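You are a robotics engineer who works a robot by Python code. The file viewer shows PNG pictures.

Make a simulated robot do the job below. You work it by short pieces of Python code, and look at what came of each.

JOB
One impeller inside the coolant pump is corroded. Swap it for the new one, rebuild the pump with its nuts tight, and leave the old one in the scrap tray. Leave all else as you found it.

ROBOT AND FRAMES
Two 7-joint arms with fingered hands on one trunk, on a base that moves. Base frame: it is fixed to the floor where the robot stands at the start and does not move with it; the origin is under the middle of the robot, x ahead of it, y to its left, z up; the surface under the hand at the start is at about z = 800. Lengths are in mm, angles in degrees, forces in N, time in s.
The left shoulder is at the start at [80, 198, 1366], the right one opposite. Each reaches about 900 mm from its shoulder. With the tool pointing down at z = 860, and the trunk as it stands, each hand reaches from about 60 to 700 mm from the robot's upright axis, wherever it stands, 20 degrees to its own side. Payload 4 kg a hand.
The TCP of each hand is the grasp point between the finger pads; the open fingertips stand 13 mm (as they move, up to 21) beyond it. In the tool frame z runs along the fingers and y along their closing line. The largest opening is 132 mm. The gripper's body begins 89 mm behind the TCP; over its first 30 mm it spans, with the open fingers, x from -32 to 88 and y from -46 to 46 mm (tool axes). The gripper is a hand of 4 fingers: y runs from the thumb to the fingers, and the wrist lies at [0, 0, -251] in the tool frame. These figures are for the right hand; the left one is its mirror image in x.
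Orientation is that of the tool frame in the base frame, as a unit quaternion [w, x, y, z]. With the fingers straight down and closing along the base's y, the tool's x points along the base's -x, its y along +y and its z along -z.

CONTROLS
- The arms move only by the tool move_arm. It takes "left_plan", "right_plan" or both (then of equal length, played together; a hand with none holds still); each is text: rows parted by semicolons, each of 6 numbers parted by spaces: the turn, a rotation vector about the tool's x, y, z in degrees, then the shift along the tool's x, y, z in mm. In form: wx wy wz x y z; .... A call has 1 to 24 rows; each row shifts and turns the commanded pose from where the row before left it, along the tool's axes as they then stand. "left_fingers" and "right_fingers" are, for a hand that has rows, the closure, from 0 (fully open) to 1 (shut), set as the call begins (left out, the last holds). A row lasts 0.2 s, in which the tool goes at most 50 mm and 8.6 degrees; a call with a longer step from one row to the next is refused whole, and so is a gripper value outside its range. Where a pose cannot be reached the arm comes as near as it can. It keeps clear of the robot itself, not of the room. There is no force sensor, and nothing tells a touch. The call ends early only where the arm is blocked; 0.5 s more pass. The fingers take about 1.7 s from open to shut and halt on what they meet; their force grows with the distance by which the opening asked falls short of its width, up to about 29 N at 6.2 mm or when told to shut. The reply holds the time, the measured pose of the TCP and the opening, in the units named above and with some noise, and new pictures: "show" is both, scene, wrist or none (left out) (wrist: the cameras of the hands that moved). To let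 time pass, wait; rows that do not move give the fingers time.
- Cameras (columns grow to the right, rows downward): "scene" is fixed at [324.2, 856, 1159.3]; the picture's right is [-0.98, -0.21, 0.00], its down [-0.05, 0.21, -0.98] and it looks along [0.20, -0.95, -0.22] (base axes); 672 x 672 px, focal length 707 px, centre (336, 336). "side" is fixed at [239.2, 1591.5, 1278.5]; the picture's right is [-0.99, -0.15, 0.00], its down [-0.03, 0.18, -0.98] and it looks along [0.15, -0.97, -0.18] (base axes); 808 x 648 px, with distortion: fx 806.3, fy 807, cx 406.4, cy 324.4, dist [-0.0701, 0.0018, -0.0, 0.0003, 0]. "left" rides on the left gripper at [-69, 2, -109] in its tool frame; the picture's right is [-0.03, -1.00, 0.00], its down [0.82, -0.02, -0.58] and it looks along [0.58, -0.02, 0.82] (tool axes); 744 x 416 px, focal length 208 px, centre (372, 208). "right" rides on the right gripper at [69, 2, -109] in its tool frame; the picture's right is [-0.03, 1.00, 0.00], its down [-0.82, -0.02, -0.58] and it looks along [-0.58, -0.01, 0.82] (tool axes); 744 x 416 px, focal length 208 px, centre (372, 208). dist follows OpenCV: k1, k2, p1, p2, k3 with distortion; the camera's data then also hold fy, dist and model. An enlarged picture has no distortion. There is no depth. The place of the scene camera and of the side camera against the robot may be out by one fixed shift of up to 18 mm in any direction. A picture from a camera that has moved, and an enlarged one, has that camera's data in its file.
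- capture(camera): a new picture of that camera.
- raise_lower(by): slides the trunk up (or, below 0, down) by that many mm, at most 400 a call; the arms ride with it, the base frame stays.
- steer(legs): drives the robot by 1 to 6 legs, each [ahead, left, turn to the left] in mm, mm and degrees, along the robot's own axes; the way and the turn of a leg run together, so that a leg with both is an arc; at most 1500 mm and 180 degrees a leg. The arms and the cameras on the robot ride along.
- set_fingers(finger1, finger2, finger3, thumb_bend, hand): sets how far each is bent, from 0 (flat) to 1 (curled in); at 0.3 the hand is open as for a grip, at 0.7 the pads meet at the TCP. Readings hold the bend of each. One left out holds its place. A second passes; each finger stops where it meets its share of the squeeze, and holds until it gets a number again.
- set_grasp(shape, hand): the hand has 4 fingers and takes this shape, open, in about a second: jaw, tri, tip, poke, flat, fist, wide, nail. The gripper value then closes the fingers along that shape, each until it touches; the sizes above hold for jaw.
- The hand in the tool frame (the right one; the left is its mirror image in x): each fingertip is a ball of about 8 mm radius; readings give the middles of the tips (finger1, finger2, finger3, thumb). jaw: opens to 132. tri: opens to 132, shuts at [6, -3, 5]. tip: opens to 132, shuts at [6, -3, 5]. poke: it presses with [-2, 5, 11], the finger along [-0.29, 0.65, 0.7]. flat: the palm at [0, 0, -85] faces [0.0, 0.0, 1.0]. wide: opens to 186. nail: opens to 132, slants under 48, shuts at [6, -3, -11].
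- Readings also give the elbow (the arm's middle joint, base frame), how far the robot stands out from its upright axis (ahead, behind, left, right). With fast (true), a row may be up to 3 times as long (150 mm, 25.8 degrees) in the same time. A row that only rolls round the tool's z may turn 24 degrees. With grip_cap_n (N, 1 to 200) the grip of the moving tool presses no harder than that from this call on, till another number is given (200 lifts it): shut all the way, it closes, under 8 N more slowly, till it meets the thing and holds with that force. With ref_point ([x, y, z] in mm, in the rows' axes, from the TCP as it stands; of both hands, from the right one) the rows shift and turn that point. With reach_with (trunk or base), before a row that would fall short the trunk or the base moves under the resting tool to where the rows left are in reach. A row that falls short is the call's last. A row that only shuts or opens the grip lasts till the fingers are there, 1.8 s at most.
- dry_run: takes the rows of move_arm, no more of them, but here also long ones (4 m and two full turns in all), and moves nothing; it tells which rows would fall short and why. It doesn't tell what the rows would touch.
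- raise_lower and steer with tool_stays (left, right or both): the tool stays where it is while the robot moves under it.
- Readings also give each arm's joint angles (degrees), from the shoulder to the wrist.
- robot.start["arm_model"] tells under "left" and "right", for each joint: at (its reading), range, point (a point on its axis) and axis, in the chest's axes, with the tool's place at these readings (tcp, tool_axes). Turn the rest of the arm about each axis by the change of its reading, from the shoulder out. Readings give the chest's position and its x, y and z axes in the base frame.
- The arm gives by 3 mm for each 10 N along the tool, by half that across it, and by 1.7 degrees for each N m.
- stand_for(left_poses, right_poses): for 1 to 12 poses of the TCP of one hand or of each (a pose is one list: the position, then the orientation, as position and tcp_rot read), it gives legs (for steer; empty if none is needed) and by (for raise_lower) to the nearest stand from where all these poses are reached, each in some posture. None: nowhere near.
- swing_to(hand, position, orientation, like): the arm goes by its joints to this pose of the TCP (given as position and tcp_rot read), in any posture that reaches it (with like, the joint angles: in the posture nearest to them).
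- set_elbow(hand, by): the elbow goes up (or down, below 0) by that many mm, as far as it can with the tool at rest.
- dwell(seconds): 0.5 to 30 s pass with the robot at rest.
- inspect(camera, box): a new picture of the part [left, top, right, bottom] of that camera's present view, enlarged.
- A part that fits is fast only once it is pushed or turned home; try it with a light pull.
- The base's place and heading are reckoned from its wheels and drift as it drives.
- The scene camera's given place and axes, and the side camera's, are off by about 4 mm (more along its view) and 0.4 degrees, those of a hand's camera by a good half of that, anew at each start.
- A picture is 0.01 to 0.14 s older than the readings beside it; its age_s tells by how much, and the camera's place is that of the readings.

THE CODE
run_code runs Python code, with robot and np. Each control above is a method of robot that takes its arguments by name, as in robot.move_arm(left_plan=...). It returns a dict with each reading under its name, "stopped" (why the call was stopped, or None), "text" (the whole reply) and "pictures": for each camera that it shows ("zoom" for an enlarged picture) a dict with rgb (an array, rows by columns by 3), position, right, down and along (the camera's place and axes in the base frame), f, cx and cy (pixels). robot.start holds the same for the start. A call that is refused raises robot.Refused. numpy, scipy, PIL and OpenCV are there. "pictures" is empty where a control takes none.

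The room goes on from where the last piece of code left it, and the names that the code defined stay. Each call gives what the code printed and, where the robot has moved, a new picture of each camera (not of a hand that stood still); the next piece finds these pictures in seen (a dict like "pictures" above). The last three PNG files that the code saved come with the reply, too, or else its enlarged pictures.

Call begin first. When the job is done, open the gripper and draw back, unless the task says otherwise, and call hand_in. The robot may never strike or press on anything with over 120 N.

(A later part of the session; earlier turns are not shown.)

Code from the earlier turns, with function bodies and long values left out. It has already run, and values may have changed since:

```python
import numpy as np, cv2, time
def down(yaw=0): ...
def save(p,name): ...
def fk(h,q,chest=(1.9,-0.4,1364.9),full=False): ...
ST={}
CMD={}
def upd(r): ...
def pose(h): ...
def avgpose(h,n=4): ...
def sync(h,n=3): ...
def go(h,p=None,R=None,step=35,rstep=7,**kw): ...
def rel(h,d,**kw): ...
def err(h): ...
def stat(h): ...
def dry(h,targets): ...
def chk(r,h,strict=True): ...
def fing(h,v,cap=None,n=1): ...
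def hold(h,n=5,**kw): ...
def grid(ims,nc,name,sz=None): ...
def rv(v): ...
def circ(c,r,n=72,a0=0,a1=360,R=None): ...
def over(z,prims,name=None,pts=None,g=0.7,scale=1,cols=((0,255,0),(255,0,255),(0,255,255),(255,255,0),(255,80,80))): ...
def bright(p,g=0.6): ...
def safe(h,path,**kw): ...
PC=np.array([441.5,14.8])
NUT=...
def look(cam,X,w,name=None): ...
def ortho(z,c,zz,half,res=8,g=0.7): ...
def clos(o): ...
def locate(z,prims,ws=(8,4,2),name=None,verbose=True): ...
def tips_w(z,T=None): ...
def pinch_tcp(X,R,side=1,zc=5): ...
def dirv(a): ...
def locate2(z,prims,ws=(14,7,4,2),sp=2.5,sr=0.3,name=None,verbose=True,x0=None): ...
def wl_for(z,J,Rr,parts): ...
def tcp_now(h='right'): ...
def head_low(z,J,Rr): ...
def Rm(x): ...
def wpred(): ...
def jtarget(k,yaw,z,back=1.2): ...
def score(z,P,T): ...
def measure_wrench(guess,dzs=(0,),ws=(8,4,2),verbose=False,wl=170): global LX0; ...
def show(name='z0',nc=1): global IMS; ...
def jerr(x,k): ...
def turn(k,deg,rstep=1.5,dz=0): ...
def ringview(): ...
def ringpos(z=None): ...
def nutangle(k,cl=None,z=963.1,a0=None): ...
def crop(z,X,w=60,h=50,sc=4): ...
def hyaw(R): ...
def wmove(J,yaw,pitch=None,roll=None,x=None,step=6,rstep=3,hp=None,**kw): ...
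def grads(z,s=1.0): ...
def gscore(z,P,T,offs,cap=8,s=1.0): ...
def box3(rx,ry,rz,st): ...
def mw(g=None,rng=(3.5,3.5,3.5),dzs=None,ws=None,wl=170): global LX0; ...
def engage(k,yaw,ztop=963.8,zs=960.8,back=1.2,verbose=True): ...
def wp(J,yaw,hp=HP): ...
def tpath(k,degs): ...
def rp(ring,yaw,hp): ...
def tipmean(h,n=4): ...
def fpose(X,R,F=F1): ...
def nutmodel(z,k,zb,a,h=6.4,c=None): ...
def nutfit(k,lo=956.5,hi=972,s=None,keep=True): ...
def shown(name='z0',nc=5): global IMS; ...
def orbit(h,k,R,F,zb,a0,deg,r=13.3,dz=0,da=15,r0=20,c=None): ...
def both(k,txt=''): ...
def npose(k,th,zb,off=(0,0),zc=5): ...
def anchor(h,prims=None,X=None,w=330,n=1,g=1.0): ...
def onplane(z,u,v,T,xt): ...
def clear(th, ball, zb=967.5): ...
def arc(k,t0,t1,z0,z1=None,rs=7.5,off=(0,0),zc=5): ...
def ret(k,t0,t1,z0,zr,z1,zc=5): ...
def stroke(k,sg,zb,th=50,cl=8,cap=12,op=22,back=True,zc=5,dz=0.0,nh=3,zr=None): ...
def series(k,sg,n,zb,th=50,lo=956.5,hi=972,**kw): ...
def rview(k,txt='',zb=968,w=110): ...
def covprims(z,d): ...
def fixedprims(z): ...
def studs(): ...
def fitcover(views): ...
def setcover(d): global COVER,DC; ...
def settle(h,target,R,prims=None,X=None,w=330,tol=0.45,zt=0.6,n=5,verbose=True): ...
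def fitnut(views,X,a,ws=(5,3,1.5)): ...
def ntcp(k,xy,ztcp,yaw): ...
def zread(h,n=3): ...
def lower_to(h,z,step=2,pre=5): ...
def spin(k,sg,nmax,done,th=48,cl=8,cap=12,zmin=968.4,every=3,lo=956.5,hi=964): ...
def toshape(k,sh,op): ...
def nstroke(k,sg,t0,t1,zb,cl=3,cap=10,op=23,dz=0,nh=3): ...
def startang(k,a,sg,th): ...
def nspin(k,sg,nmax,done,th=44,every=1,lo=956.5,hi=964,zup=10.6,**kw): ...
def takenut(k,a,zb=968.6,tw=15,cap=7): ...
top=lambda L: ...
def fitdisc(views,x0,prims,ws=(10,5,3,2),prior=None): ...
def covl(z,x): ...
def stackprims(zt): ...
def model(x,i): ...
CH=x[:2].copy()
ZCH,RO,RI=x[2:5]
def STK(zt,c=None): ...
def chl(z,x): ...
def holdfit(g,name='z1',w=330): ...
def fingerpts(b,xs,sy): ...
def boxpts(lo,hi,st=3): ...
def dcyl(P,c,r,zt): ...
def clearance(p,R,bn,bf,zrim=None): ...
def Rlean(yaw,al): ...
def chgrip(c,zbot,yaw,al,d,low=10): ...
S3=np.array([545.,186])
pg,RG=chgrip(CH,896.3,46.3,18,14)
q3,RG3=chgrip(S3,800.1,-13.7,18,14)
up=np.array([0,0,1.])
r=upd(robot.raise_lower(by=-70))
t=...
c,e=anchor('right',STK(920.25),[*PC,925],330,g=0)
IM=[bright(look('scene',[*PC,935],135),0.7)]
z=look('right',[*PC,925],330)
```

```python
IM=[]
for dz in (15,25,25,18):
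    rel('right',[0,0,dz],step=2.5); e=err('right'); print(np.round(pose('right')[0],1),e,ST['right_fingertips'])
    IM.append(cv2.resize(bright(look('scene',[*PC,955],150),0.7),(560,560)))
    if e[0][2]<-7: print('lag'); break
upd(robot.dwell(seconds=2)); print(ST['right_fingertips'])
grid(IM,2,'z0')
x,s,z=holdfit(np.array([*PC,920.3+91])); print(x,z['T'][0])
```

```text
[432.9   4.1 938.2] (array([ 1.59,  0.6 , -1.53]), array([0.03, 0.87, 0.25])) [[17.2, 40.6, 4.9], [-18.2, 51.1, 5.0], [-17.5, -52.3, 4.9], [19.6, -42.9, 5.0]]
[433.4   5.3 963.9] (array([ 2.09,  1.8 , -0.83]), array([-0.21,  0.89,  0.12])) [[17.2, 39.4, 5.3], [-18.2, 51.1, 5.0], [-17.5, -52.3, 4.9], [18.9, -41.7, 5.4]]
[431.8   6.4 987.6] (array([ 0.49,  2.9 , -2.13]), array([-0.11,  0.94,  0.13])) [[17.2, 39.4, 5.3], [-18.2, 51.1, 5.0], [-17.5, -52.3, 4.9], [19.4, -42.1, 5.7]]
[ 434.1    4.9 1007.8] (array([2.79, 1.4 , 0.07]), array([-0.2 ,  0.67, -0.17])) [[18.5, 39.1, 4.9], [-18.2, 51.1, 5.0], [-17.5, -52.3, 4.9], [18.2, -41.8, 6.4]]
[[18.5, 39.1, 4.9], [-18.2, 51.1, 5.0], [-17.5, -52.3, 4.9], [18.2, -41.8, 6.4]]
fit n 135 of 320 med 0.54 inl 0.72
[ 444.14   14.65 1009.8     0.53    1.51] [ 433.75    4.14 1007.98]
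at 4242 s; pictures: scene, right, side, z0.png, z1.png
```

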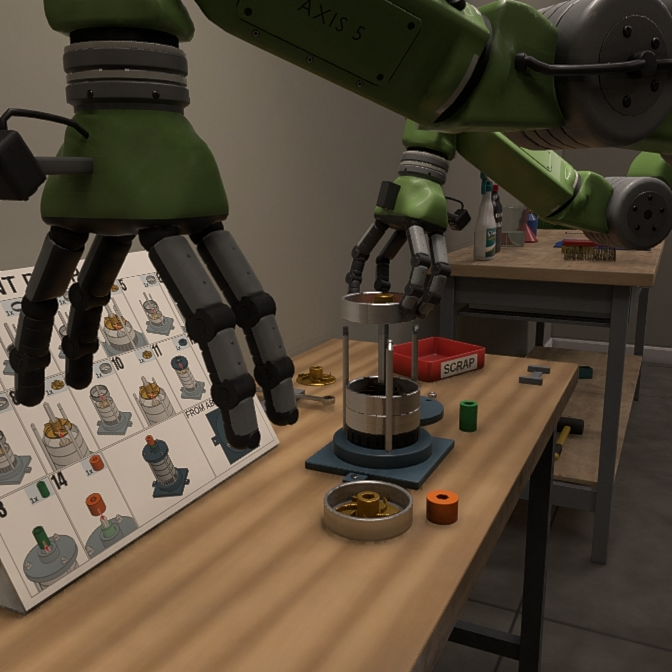

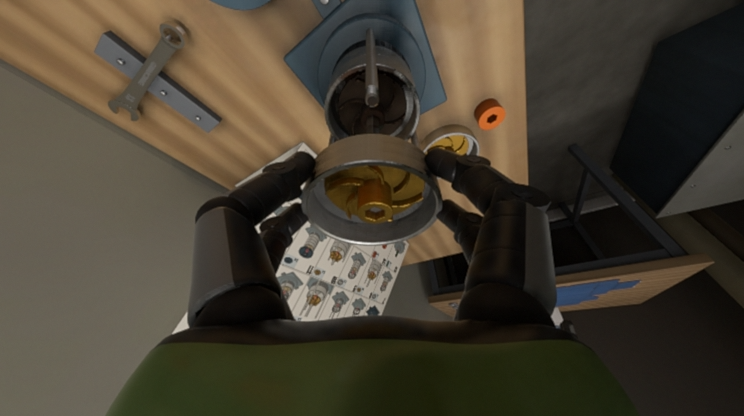

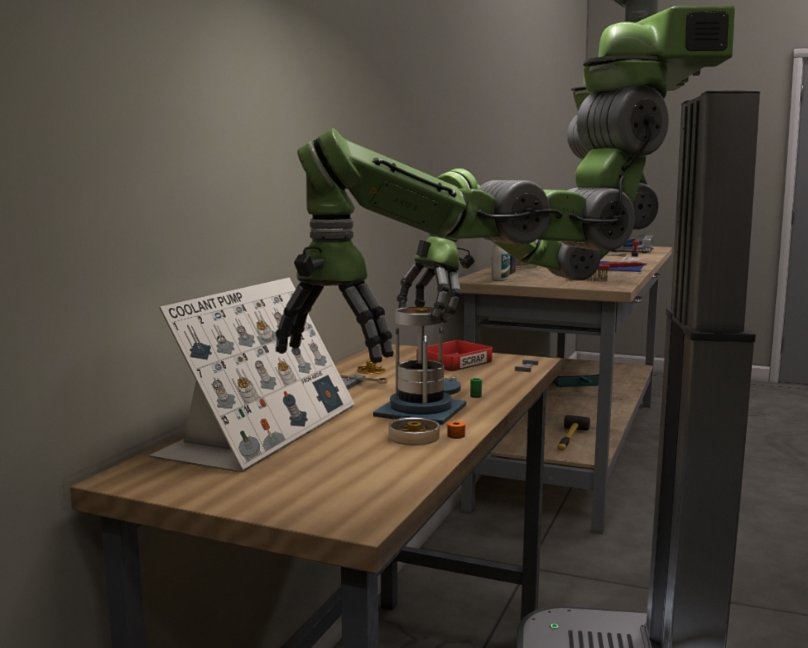

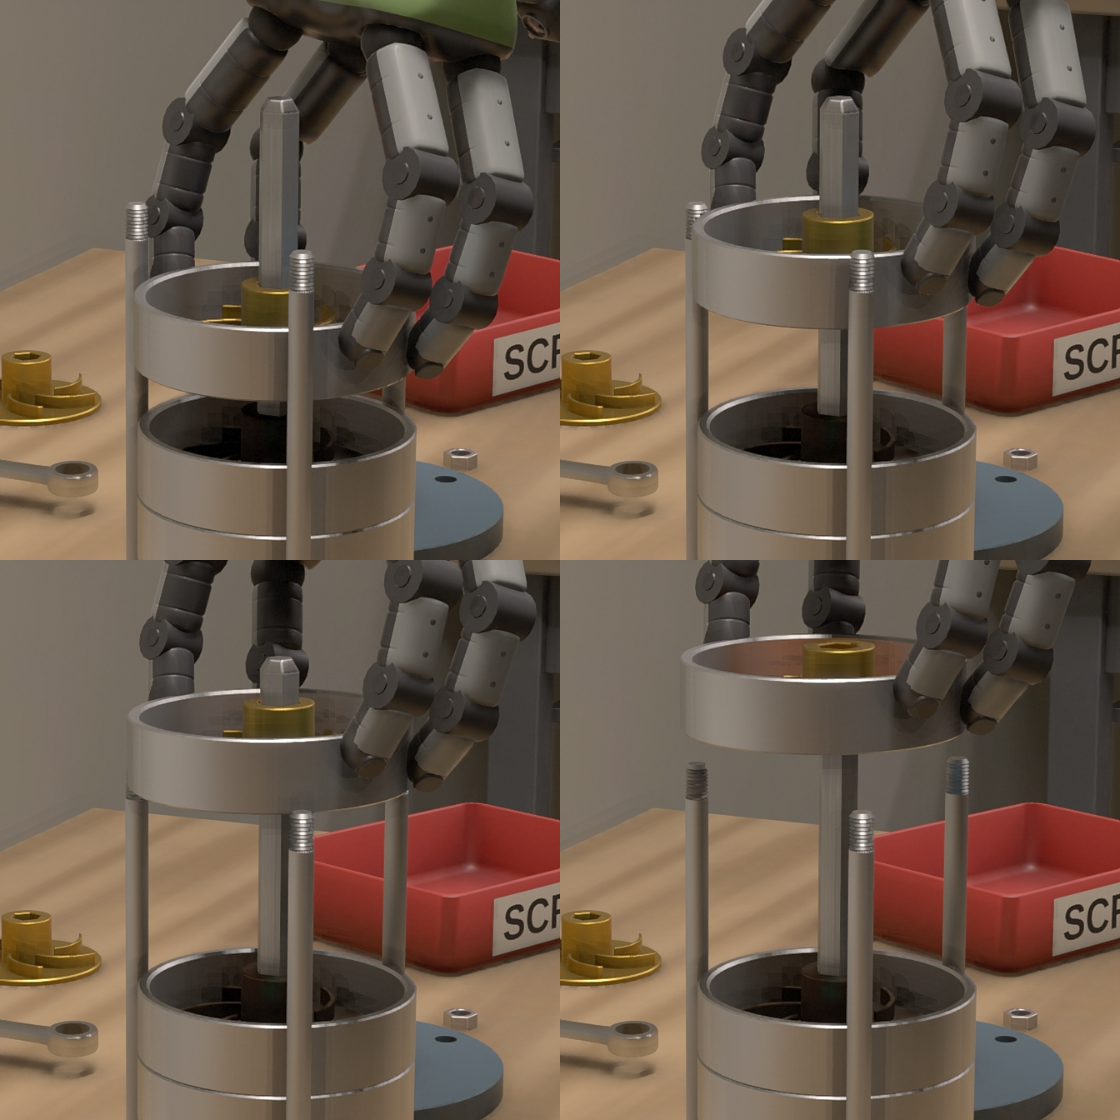

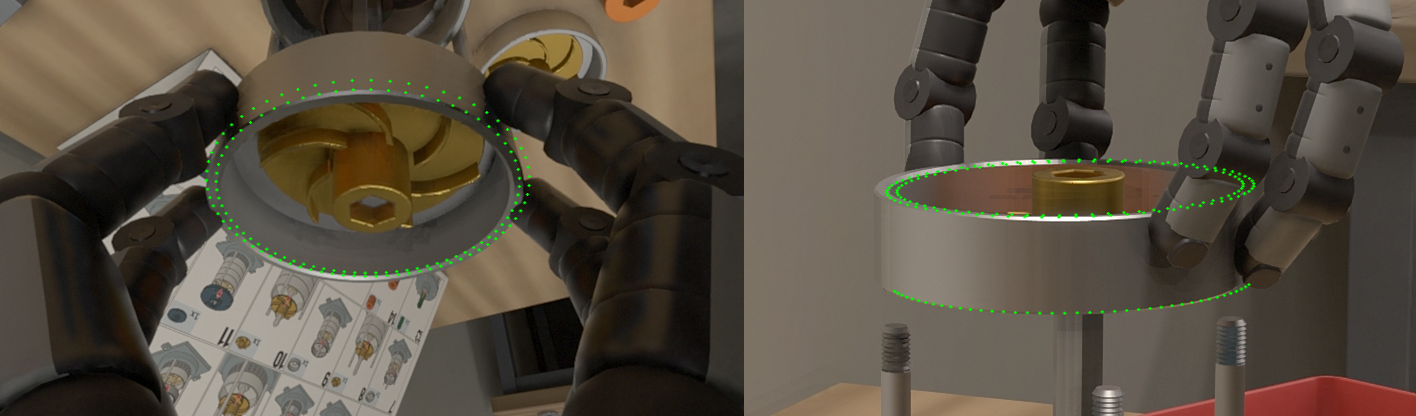

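```python
def holdfit(g,name='z1',w=330,rng=(7,7,4),tilt=(0,0),scene=True):
    g=np.array(g,float); z=look('right',g,w); z['cam']='right'; views=[z]
    if scene: s=look('scene',g,140); s['cam']='scene'; views.append(s)
    offs=box3(*rng,0.7); Rr=rv([*tilt,0])
    sc_=0
    for v in views:
        P,T=chl(v,g); sc_=sc_+gscore(v,P@Rr.T+g,T@Rr.T,offs,cap=6)
    g=g+offs[sc_.argmax()]
    x,m=fitdisc(views,[*g,*tilt],chl,ws=(3.5,2.5,1.5),prior=lambda x:(x[3:5]-np.array(tilt))/(3 if scene else 0.5))
    a=over(z,[m(x,0)[1:]])
    if scene: a=np.hstack([a,over(s,[m(x,1)[1:]])[128:128+416]])
    save(a,name); return x,views[-1],z
x,s,z=holdfit([446,17,1010],'z1'); print(x,z['T'][0])
rel('right',np.r_[PC-x[:2],0],step=1); hold('right',2)
x,s,z=holdfit([*PC,1010],'z0'); print(x,z['T'][0],ST['right_fingertips'])
```

```text
fit n 169 of 320 med 0.34 inl 0.88
[ 447.05   16.84 1010.41    0.24    0.42] [ 433.75    4.14 1007.98]
fit n 142 of 320 med 0.29 inl 0.87
[ 441.18   12.18 1010.29    0.17   -0.01] [ 428.43    2.55 1007.61] [[18.5, 39.1, 4.9], [-18.2, 51.1, 5.0], [-18.0, -52.7, 4.0], [18.2, -41.8, 6.4]]
at 4244 s; pictures: scene, right, side, z1.png, z0.png
```

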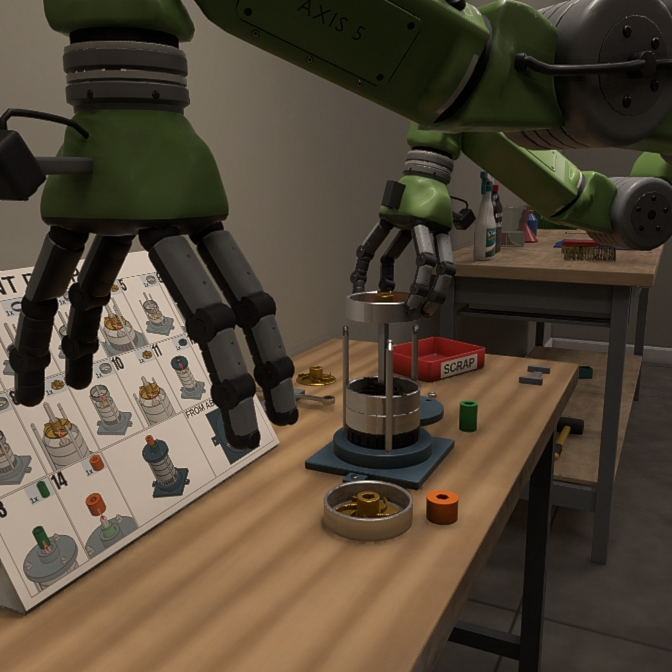

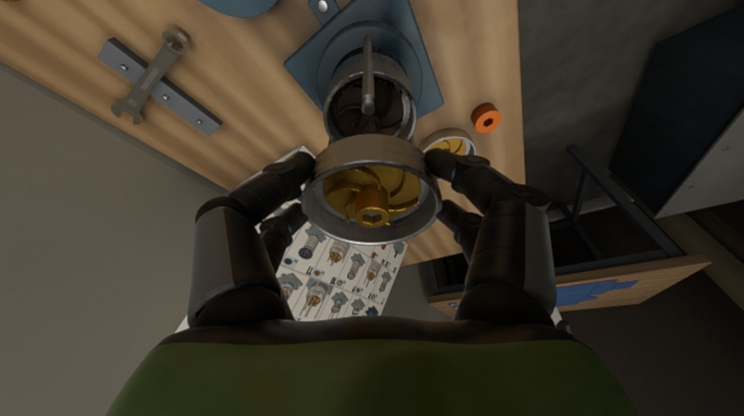

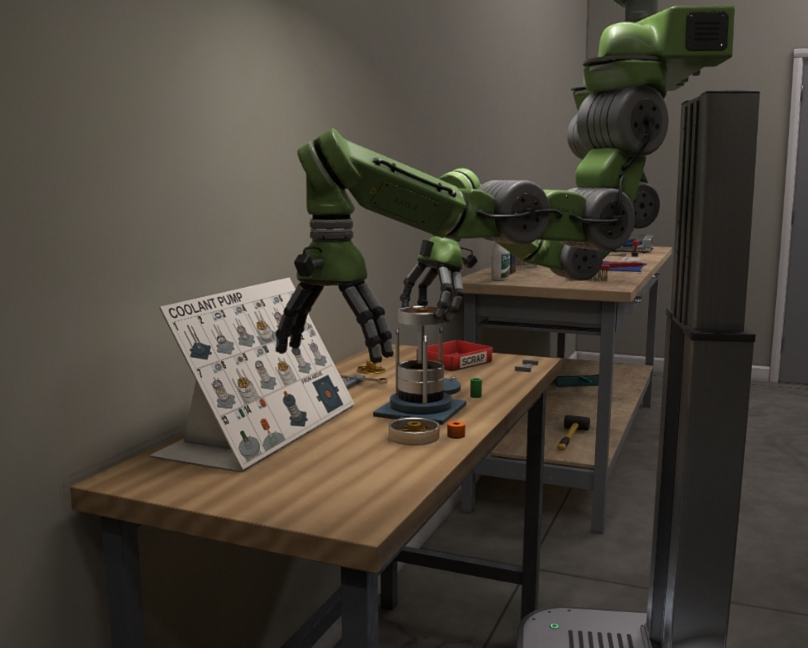

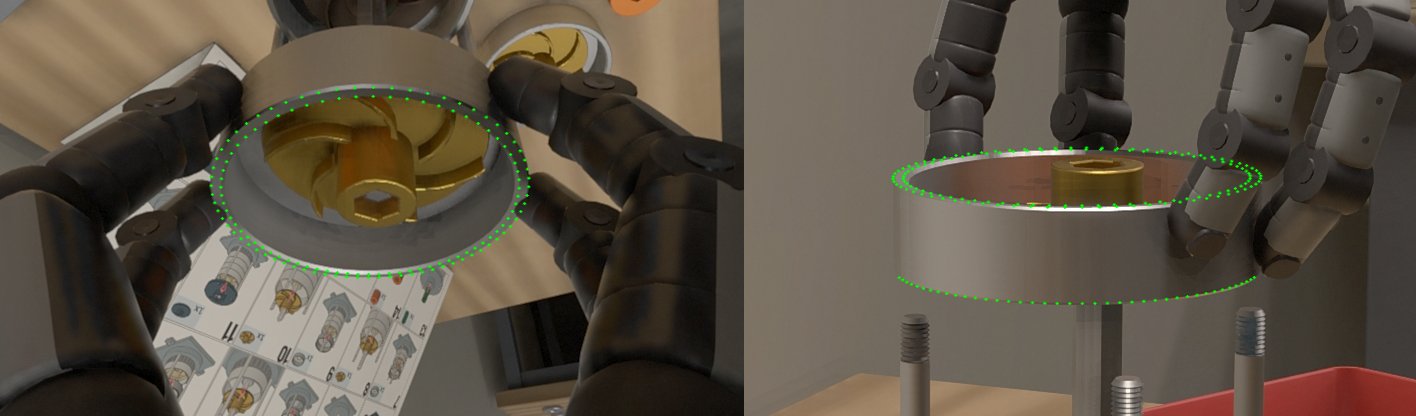

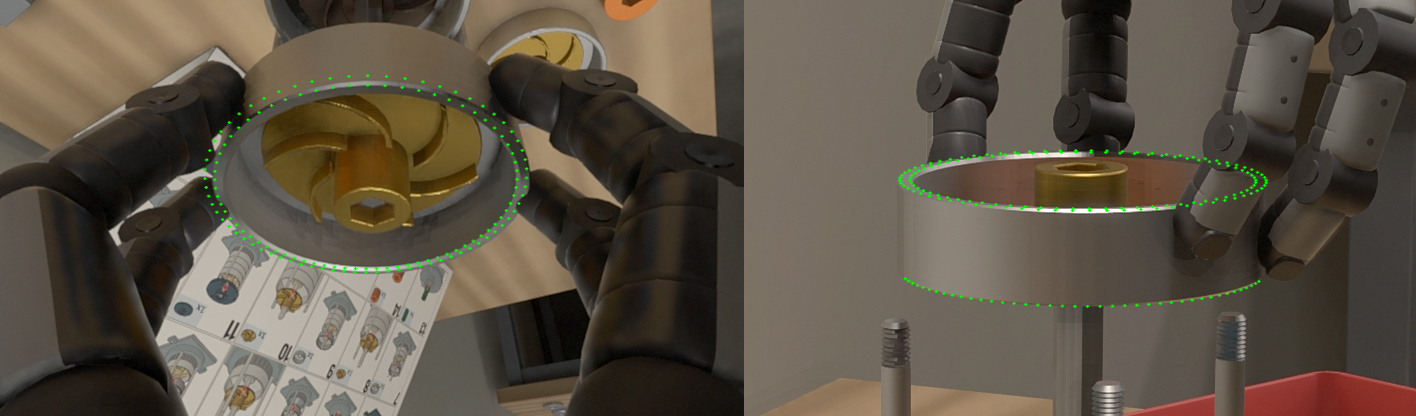

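```python
CH3=CMD['right'][1].T@np.array([13.3,12.7,2.4]); print(CH3)
rel('right',[0,0,46],step=3); print(ST['right_fingertips'])
def held(c,ztop,R,off): return (np.array([*c,ztop])-R@off,R)
Rm_=Rlean(16.3,18)
path=[held((490,90),1056,Rm_,CH3),held(S3,1040,RG3,CH3),held(S3,900,RG3,CH3),held(S3,846,RG3,CH3)]
safe('right',path,step=12,rstep=3); hold('right',2); stat('right'); print(ST['right_fingertips'])
p,R=avgpose('right',2); x,s,z=holdfit(p+R@CH3,'z0',rng=(1.5,1.5,2)); print(x,p+R@CH3)
save(bright(look('side',[*S3,850],150),0.7),'z1')
```

```text
[-18.21  -0.84   3.39]
[[18.5, 39.1, 4.9], [-17.7, 50.3, 5.1], [-18.0, -52.7, 4.0], [18.2, -41.8, 6.4]]
right pos [530.1 193.3 843. ] err [ 2.75  2.13 -0.6 ] [0.25 0.6  0.13] open 71.3 q [-47.3, 39.2, 4.4, 44.0, 136.2, 94.7, 124.3] chest 1362.0 t 4258.3
[[17.3, 37.8, 4.9], [-17.7, 50.3, 5.1], [-18.0, -52.7, 4.0], [18.7, -40.6, 5.5]]
fit n 179 of 320 med 0.31 inl 0.94
[547.75 187.05 845.8    0.16  -0.03] [547.78 188.11 845.29]
at 4259 s; pictures: scene, right, side, z0.png, z1.png
```

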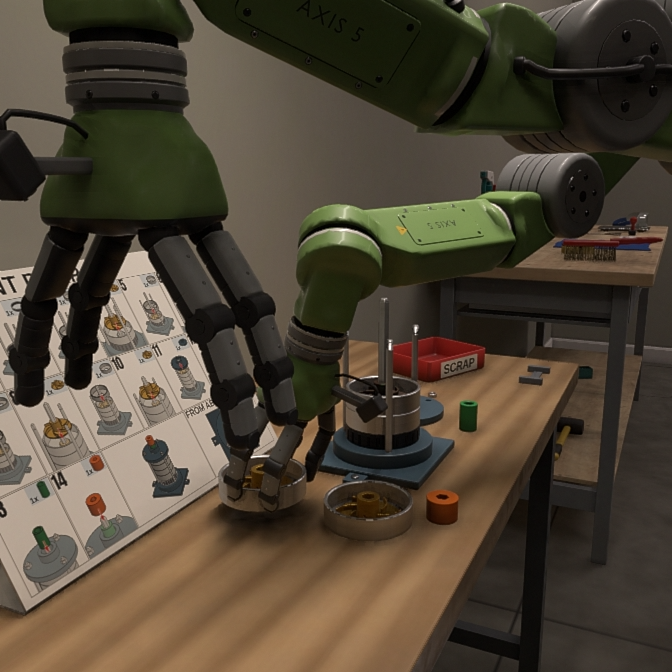

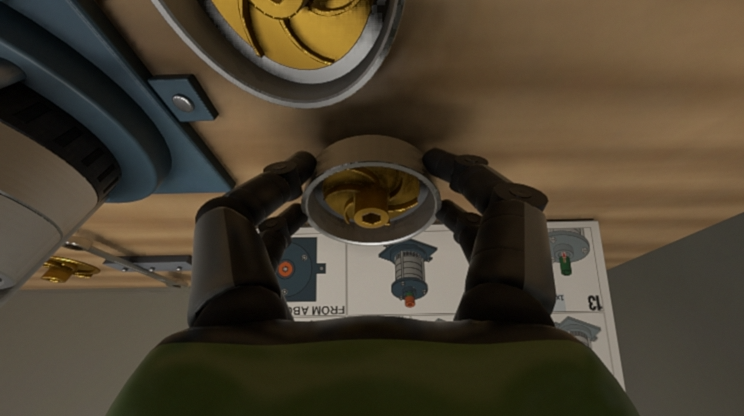

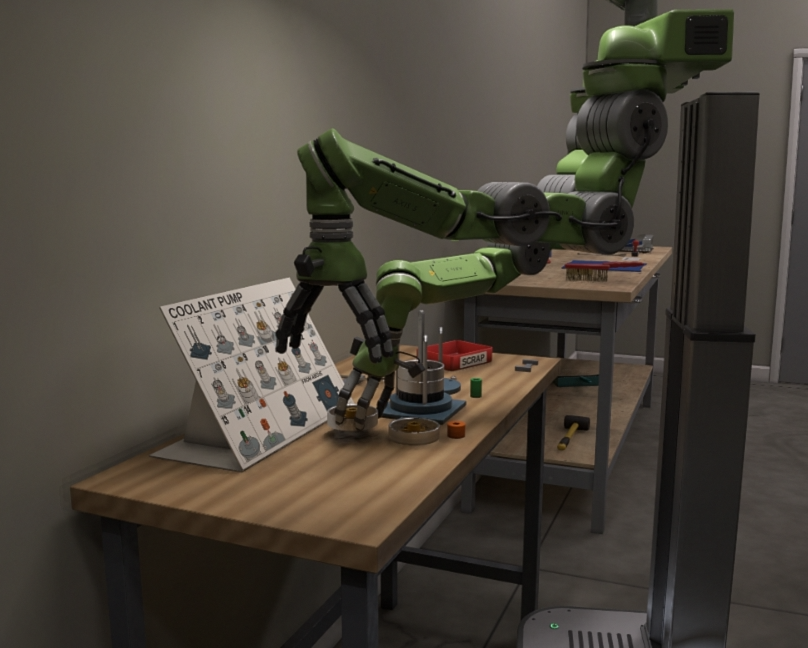

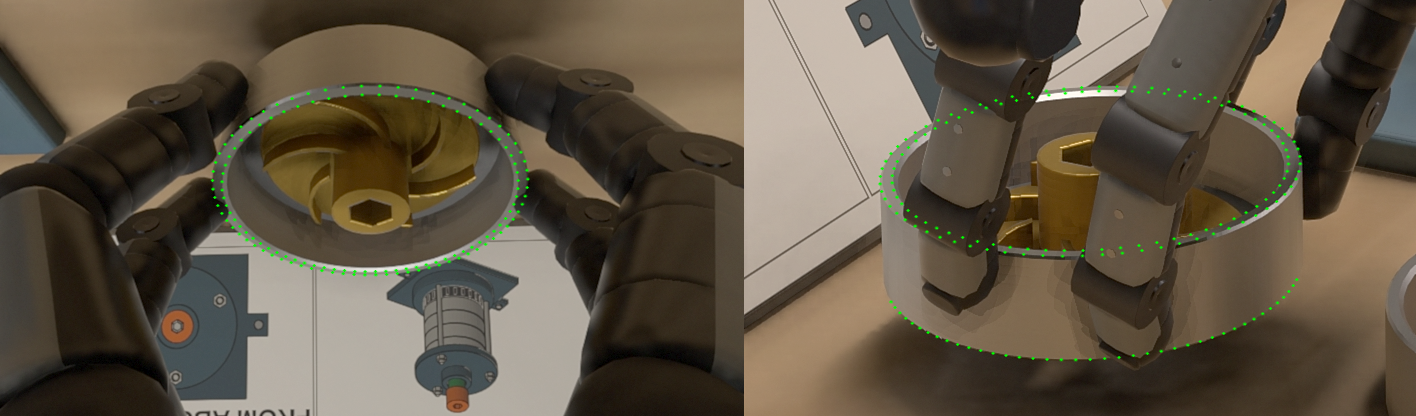

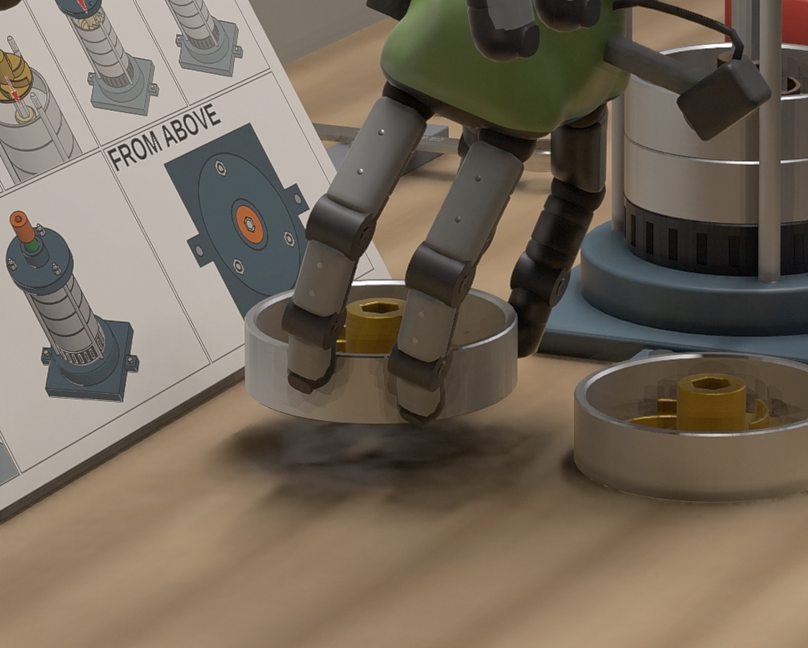

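```python
def armgap(h='right'):
    pts=fk(h,ST[h+'_joint angles'],np.array(ST['chest position']),True)[2]
    seg_=np.vstack([np.linspace(pts[i],pts[i+1],20) for i in (3,4,5)])
    return round(float(min(dcyl(seg_,PC,7,1010).min(),*[dcyl(seg_,NUT[k],4,969).min() for k in NUT])),0)
print('forearm axis to pump',armgap())
z0=zread('right')[2]; print(lower_to('right',z0-21.7),err('right'),armgap()); rel('right',[0,0,-1],step=1); print(zread('right'),z0-21.7)
fing('right',clos(92),cap=7,n=3); fing('right',clos(108),cap=7,n=3); print(ST['right_fingertips']); rel('right',[0,0,35],step=5)
U3,s,z=holdfit(np.array([547.7,187.3,823.6]),'z0',rng=(2,2,1)); print(U3)
safe('right',[((525,170,1060),RG3),((440,20,1070),RG)],step=25)
```

```text
forearm axis to pump 141.0
[529.5  192.15 820.65] (array([ 2.15,  1.03, -1.2 ]), array([0.25, 0.6 , 0.13])) 133.0
[530.4 193.5 821.2] 821.4
[[18.5, 62.2, 4.9], [-17.5, 62.2, 4.7], [-17.3, -61.7, 5.1], [19.2, -62.2, 6.0]]
fit n 166 of 320 med 0.32 inl 0.89
[547.7  186.21 822.4    0.38   0.27]
at 4279 s; pictures: scene, right, side, z0.png
```

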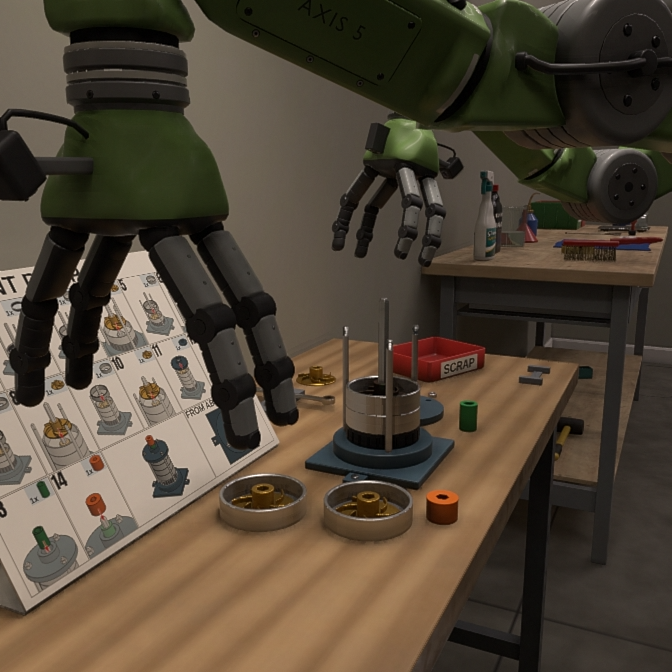

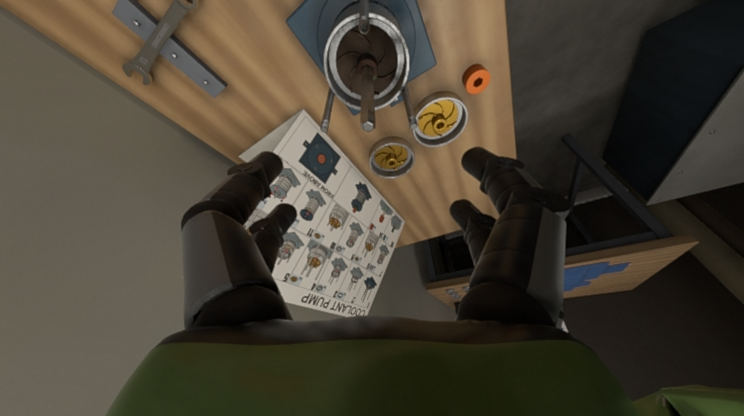

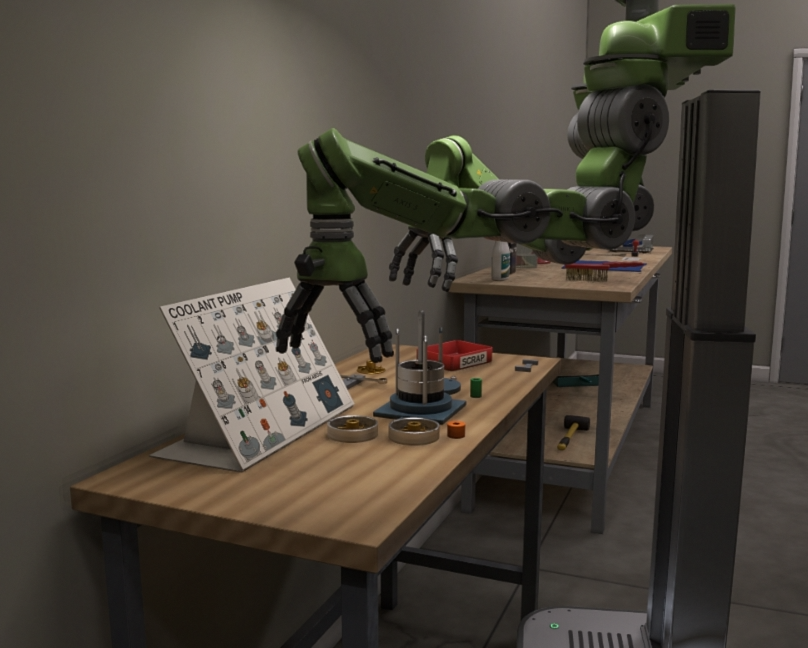

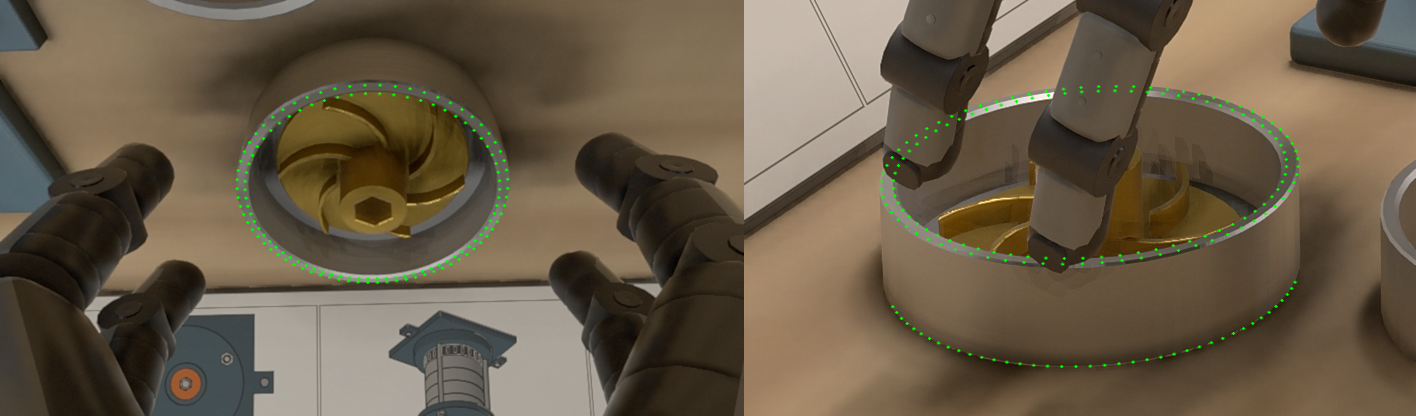

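```python
safe('right',[((*(PC+50*dirv(46.3)),1035),Rlean(46.3,6))],step=20); hold('right',2)
z=look('right',[*PC,890],200); c,x=locate(z,STK(896.25)); print(x)
o=ortho(c,PC,887,50,res=8,g=0.45); o=np.ascontiguousarray(o); print(o.shape)
save(o,'z1')
s=look('scene',[*PC,900],112); NI=np.array([609.6,-315.7])
s2=look('scene',[*NI,812],112)
a=over(s,[circ([*PC,901.6],11.8,30),circ([*CH,896.25],RO,60)],g=0.45,scale=2)[400:950,150:1150]
b=over(s2,[circ([*NI,824.1],11.8,30),circ([*NI,809.6],35.2,60),circ([*NI,802.6],35.4,60),circ([*NI,809.6],24,60)],scale=2)[450:900,150:1150]
save(np.vstack([a,b]),'z0')
```

```text
fit n 127 of 224 med 0.18 inl 0.85
[ 0.2  -0.29  0.74 -0.04  0.01  0.02]
(800, 800, 3)
at 4280 s; pictures: scene, right, side, z1.png, z0.png
```

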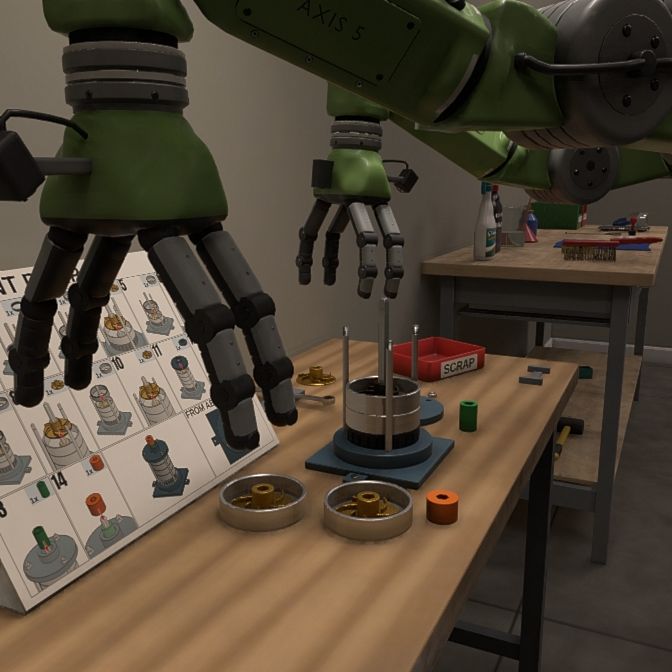

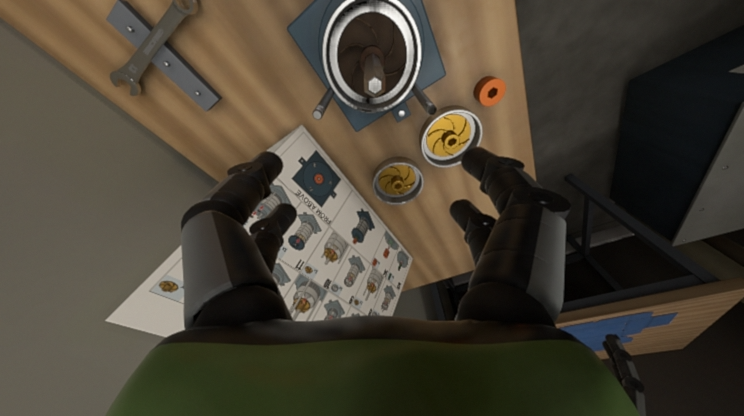

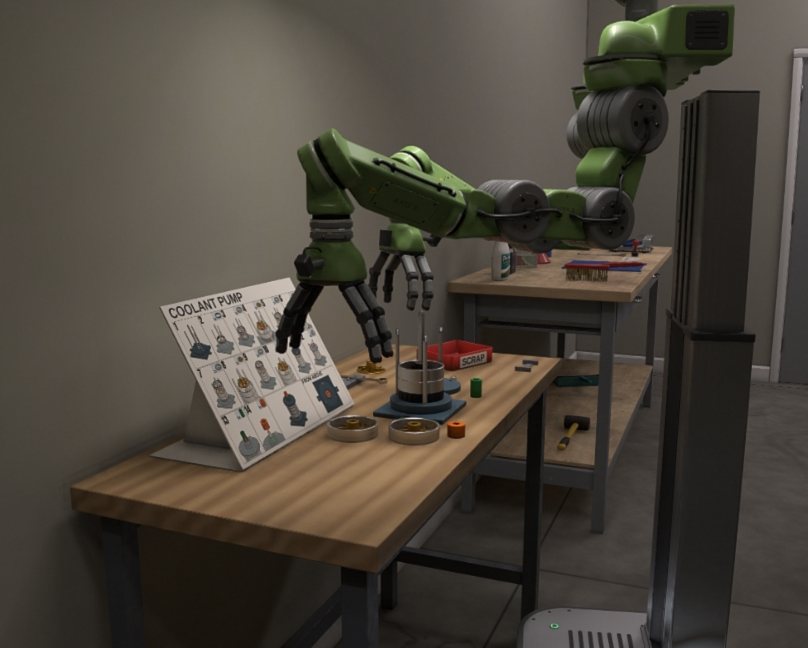

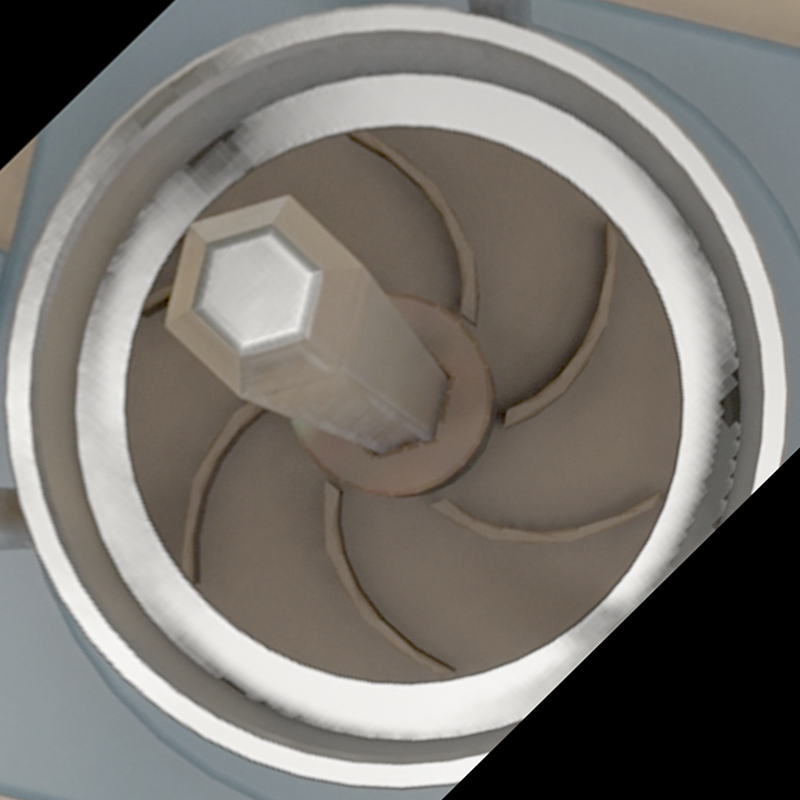

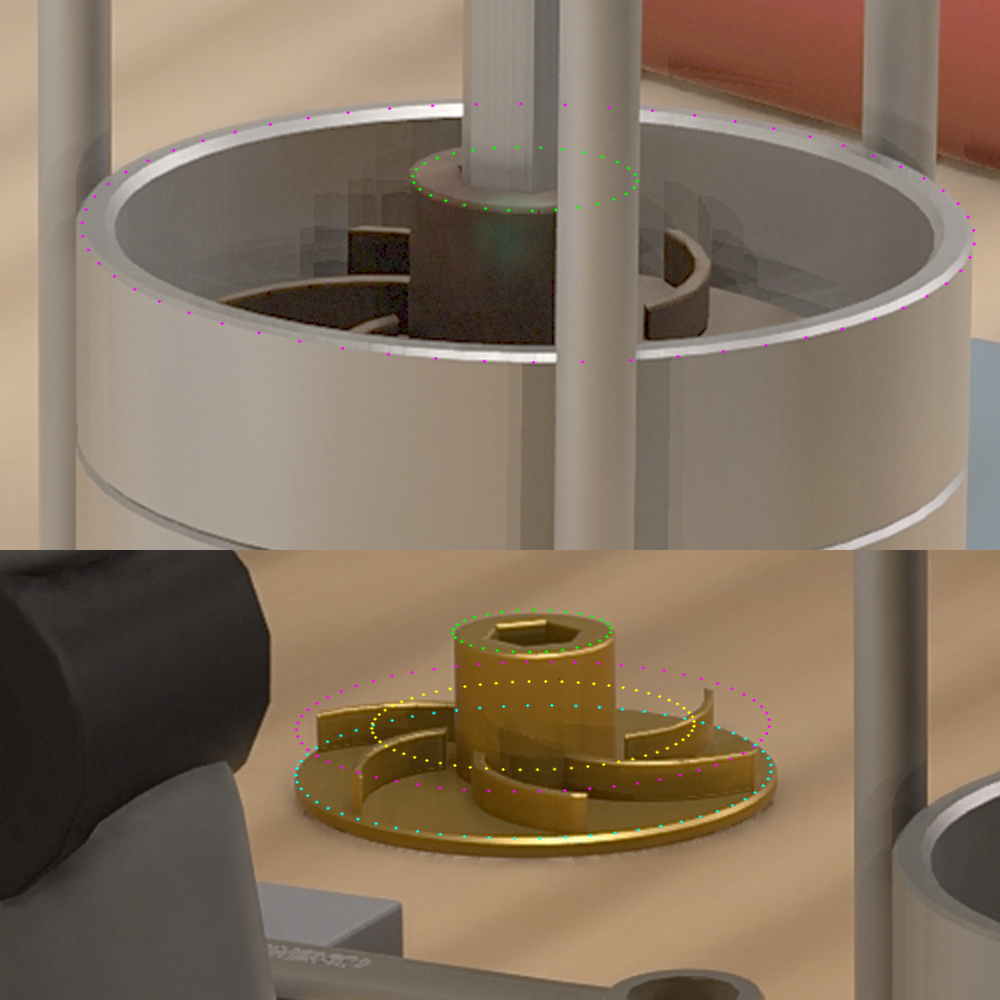

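```python
def setf(near=None,far=None,wait=1.0):
    a={}
    if near is not None: a.update(finger1=near,thumb_bend=near)
    if far is not None: a.update(finger2=far,finger3=far)
    r=upd(robot.set_fingers(hand='right',**a)); chk(r,'right')
    if wait: upd(robot.dwell(seconds=wait))
    return ST['right_fingertips']
RH=Rlean(46.3,22)
def hub(c,zb,R=None): R=RH if R is None else R; return pinch_tcp([*c,zb],R,-1,5),R
for al in (20,22,24):
    p,R=hub(PC,897.3,Rlean(46.3,al)); print(al,'open',clearance(p,R,88,25,896.3)); print('   shut',clearance(p,R,88,17.5,896.3))
print(min(min(min(v[:2]) for v in clearance(*hub(PC,zb),88,25).values()) for zb in np.arange(897,1030,6)))
print(dry('right',[hub(PC,1040),hub(PC,897),hub(PC,1045)])[:60])
safe('right',[hub(PC,1045)],step=15,rstep=5)
fing('right',clos(106),cap=7,n=1)
print(setf(0.1,0.595,2.0),ST['right_bend']); rel('right',[0,0,-10],step=5); print(ST['right_fingertips'])
```

```text
20 open {'palm': [8.2, 4.6, 75.9], 'box': [2.0, 45.2, 111.3], 'cam': [108.5, 59.8, 103.9], 'near': [53.5, 16.4, 31.0], 'far': [10.1, 18.3, 5.6]}
   shut {'palm': [8.2, 4.6, 75.9], 'box': [2.0, 45.2, 111.3], 'cam': [108.5, 59.8, 103.9], 'near': [53.5, 16.4, 31.0], 'far': [2.6, 19.4, 8.4]}
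22 open {'palm': [11.4, 3.7, 74.3], 'box': [4.8, 42.4, 109.9], 'cam': [111.1, 62.2, 102.6], 'near': [55.7, 17.5, 30.7], 'far': [10.1, 18.7, 5.5]}
   shut {'palm': [11.4, 3.7, 74.3], 'box': [4.8, 42.4, 109.9], 'cam': [111.1, 62.2, 102.6], 'near': [55.7, 17.5, 30.7], 'far': [2.6, 19.8, 8.2]}
24 open {'palm': [14.6, 2.9, 72.8], 'box': [8.4, 39.7, 108.4], 'cam': [113.6, 64.6, 101.5], 'near': [57.7, 18.8, 30.4], 'far': [10.1, 19.0, 5.4]}
   shut {'palm': [14.6, 2.9, 72.8], 'box': [8.4, 39.7, 108.4], 'cam': [113.6, 64.6, 101.5], 'near': [57.7, 18.8, 30.4], 'far': [2.6, 19.4, 8.0]}
3.4
every row is in reach
right fingertips at the last pose, as 
[[18.1, 90.8, -3.9], [-17.7, 25.8, 5.0], [-17.9, -26.0, 5.5], [18.3, -80.8, 1.1]] [0.15, 0.59, 0.59, 0.34]
[[18.3, 92.0, -4.5], [-17.7, 25.8, 5.0], [-17.9, -26.0, 5.5], [18.3, -80.8, 1.1]]
at 4287 s; pictures: scene, right, side
```

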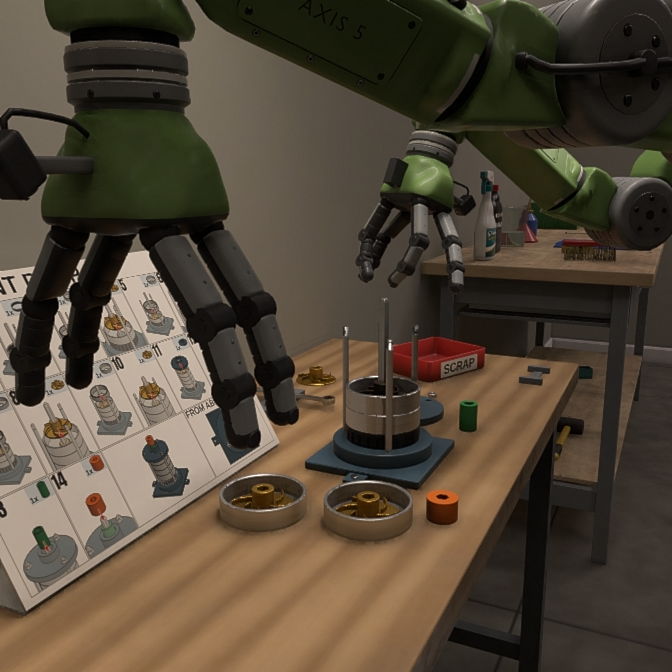

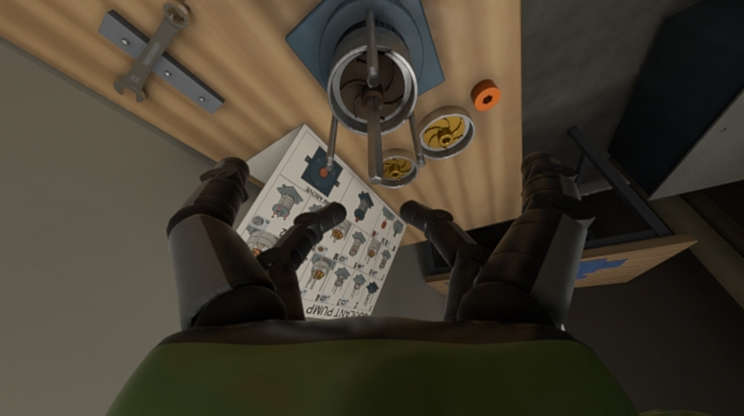

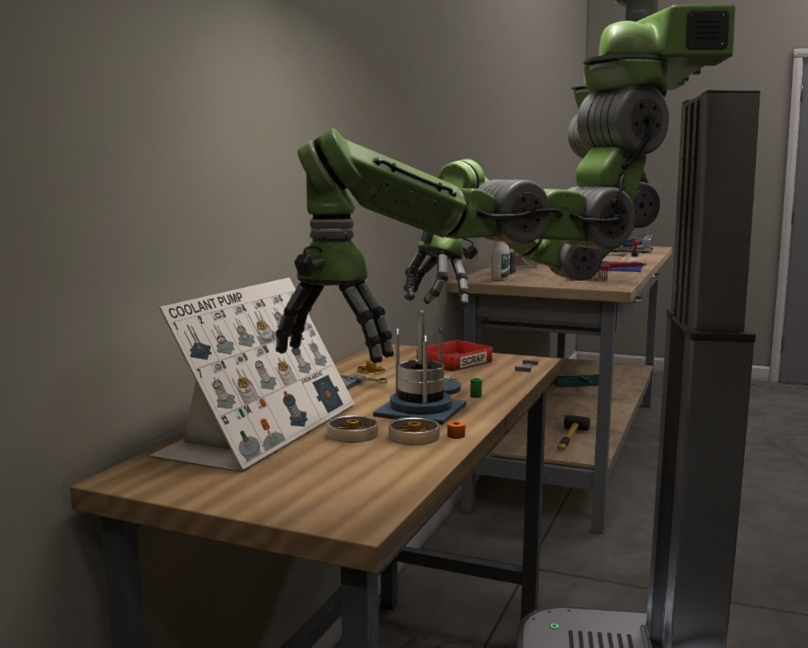

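```python
hold('right',1,cap=12); print(setf(0.0,None,2.0),ST['right_bend'])
S2=STK(896.25)
go('right',*hub(PC,1025),step=5); c,e=anchor('right',S2,[*PC,915],260,n=2,g=0.8); print(e)
for zb in (985,945,915):
    go('right',*hub(PC,zb),step=7); c,e=anchor('right',S2,[*PC,905],330,g=0.6); print(zb,e,np.round(tips_w(c)[1:3].mean(0)-[*PC,0],1))
over(c,[S2],'z1',scale=2); save(bright(look('scene',[*PC,955],150),0.7),'z0'); print(ST['right_fingertips'])
```

```text
[[17.9, 102.6, -12.7], [-17.7, 25.8, 5.0], [-17.9, -26.0, 5.5], [18.2, -101.8, -11.7]] [0.01, 0.59, 0.59, 0.19]
[ 3.4  -0.14  1.17]
985 [-0.23  0.07  2.01] [ -0.2  -0.1 986.9]
945 [-1.   -0.37  0.75] [ -1.   -0.5 945.5]
915 [ 1.76  0.82 -0.42] [  1.8   0.7 914.3]
[[17.9, 102.6, -12.7], [-17.7, 25.8, 5.0], [-17.9, -26.0, 5.5], [17.7, -102.2, -11.6]]
at 4296 s; pictures: scene, right, side, z1.png, z0.png
```

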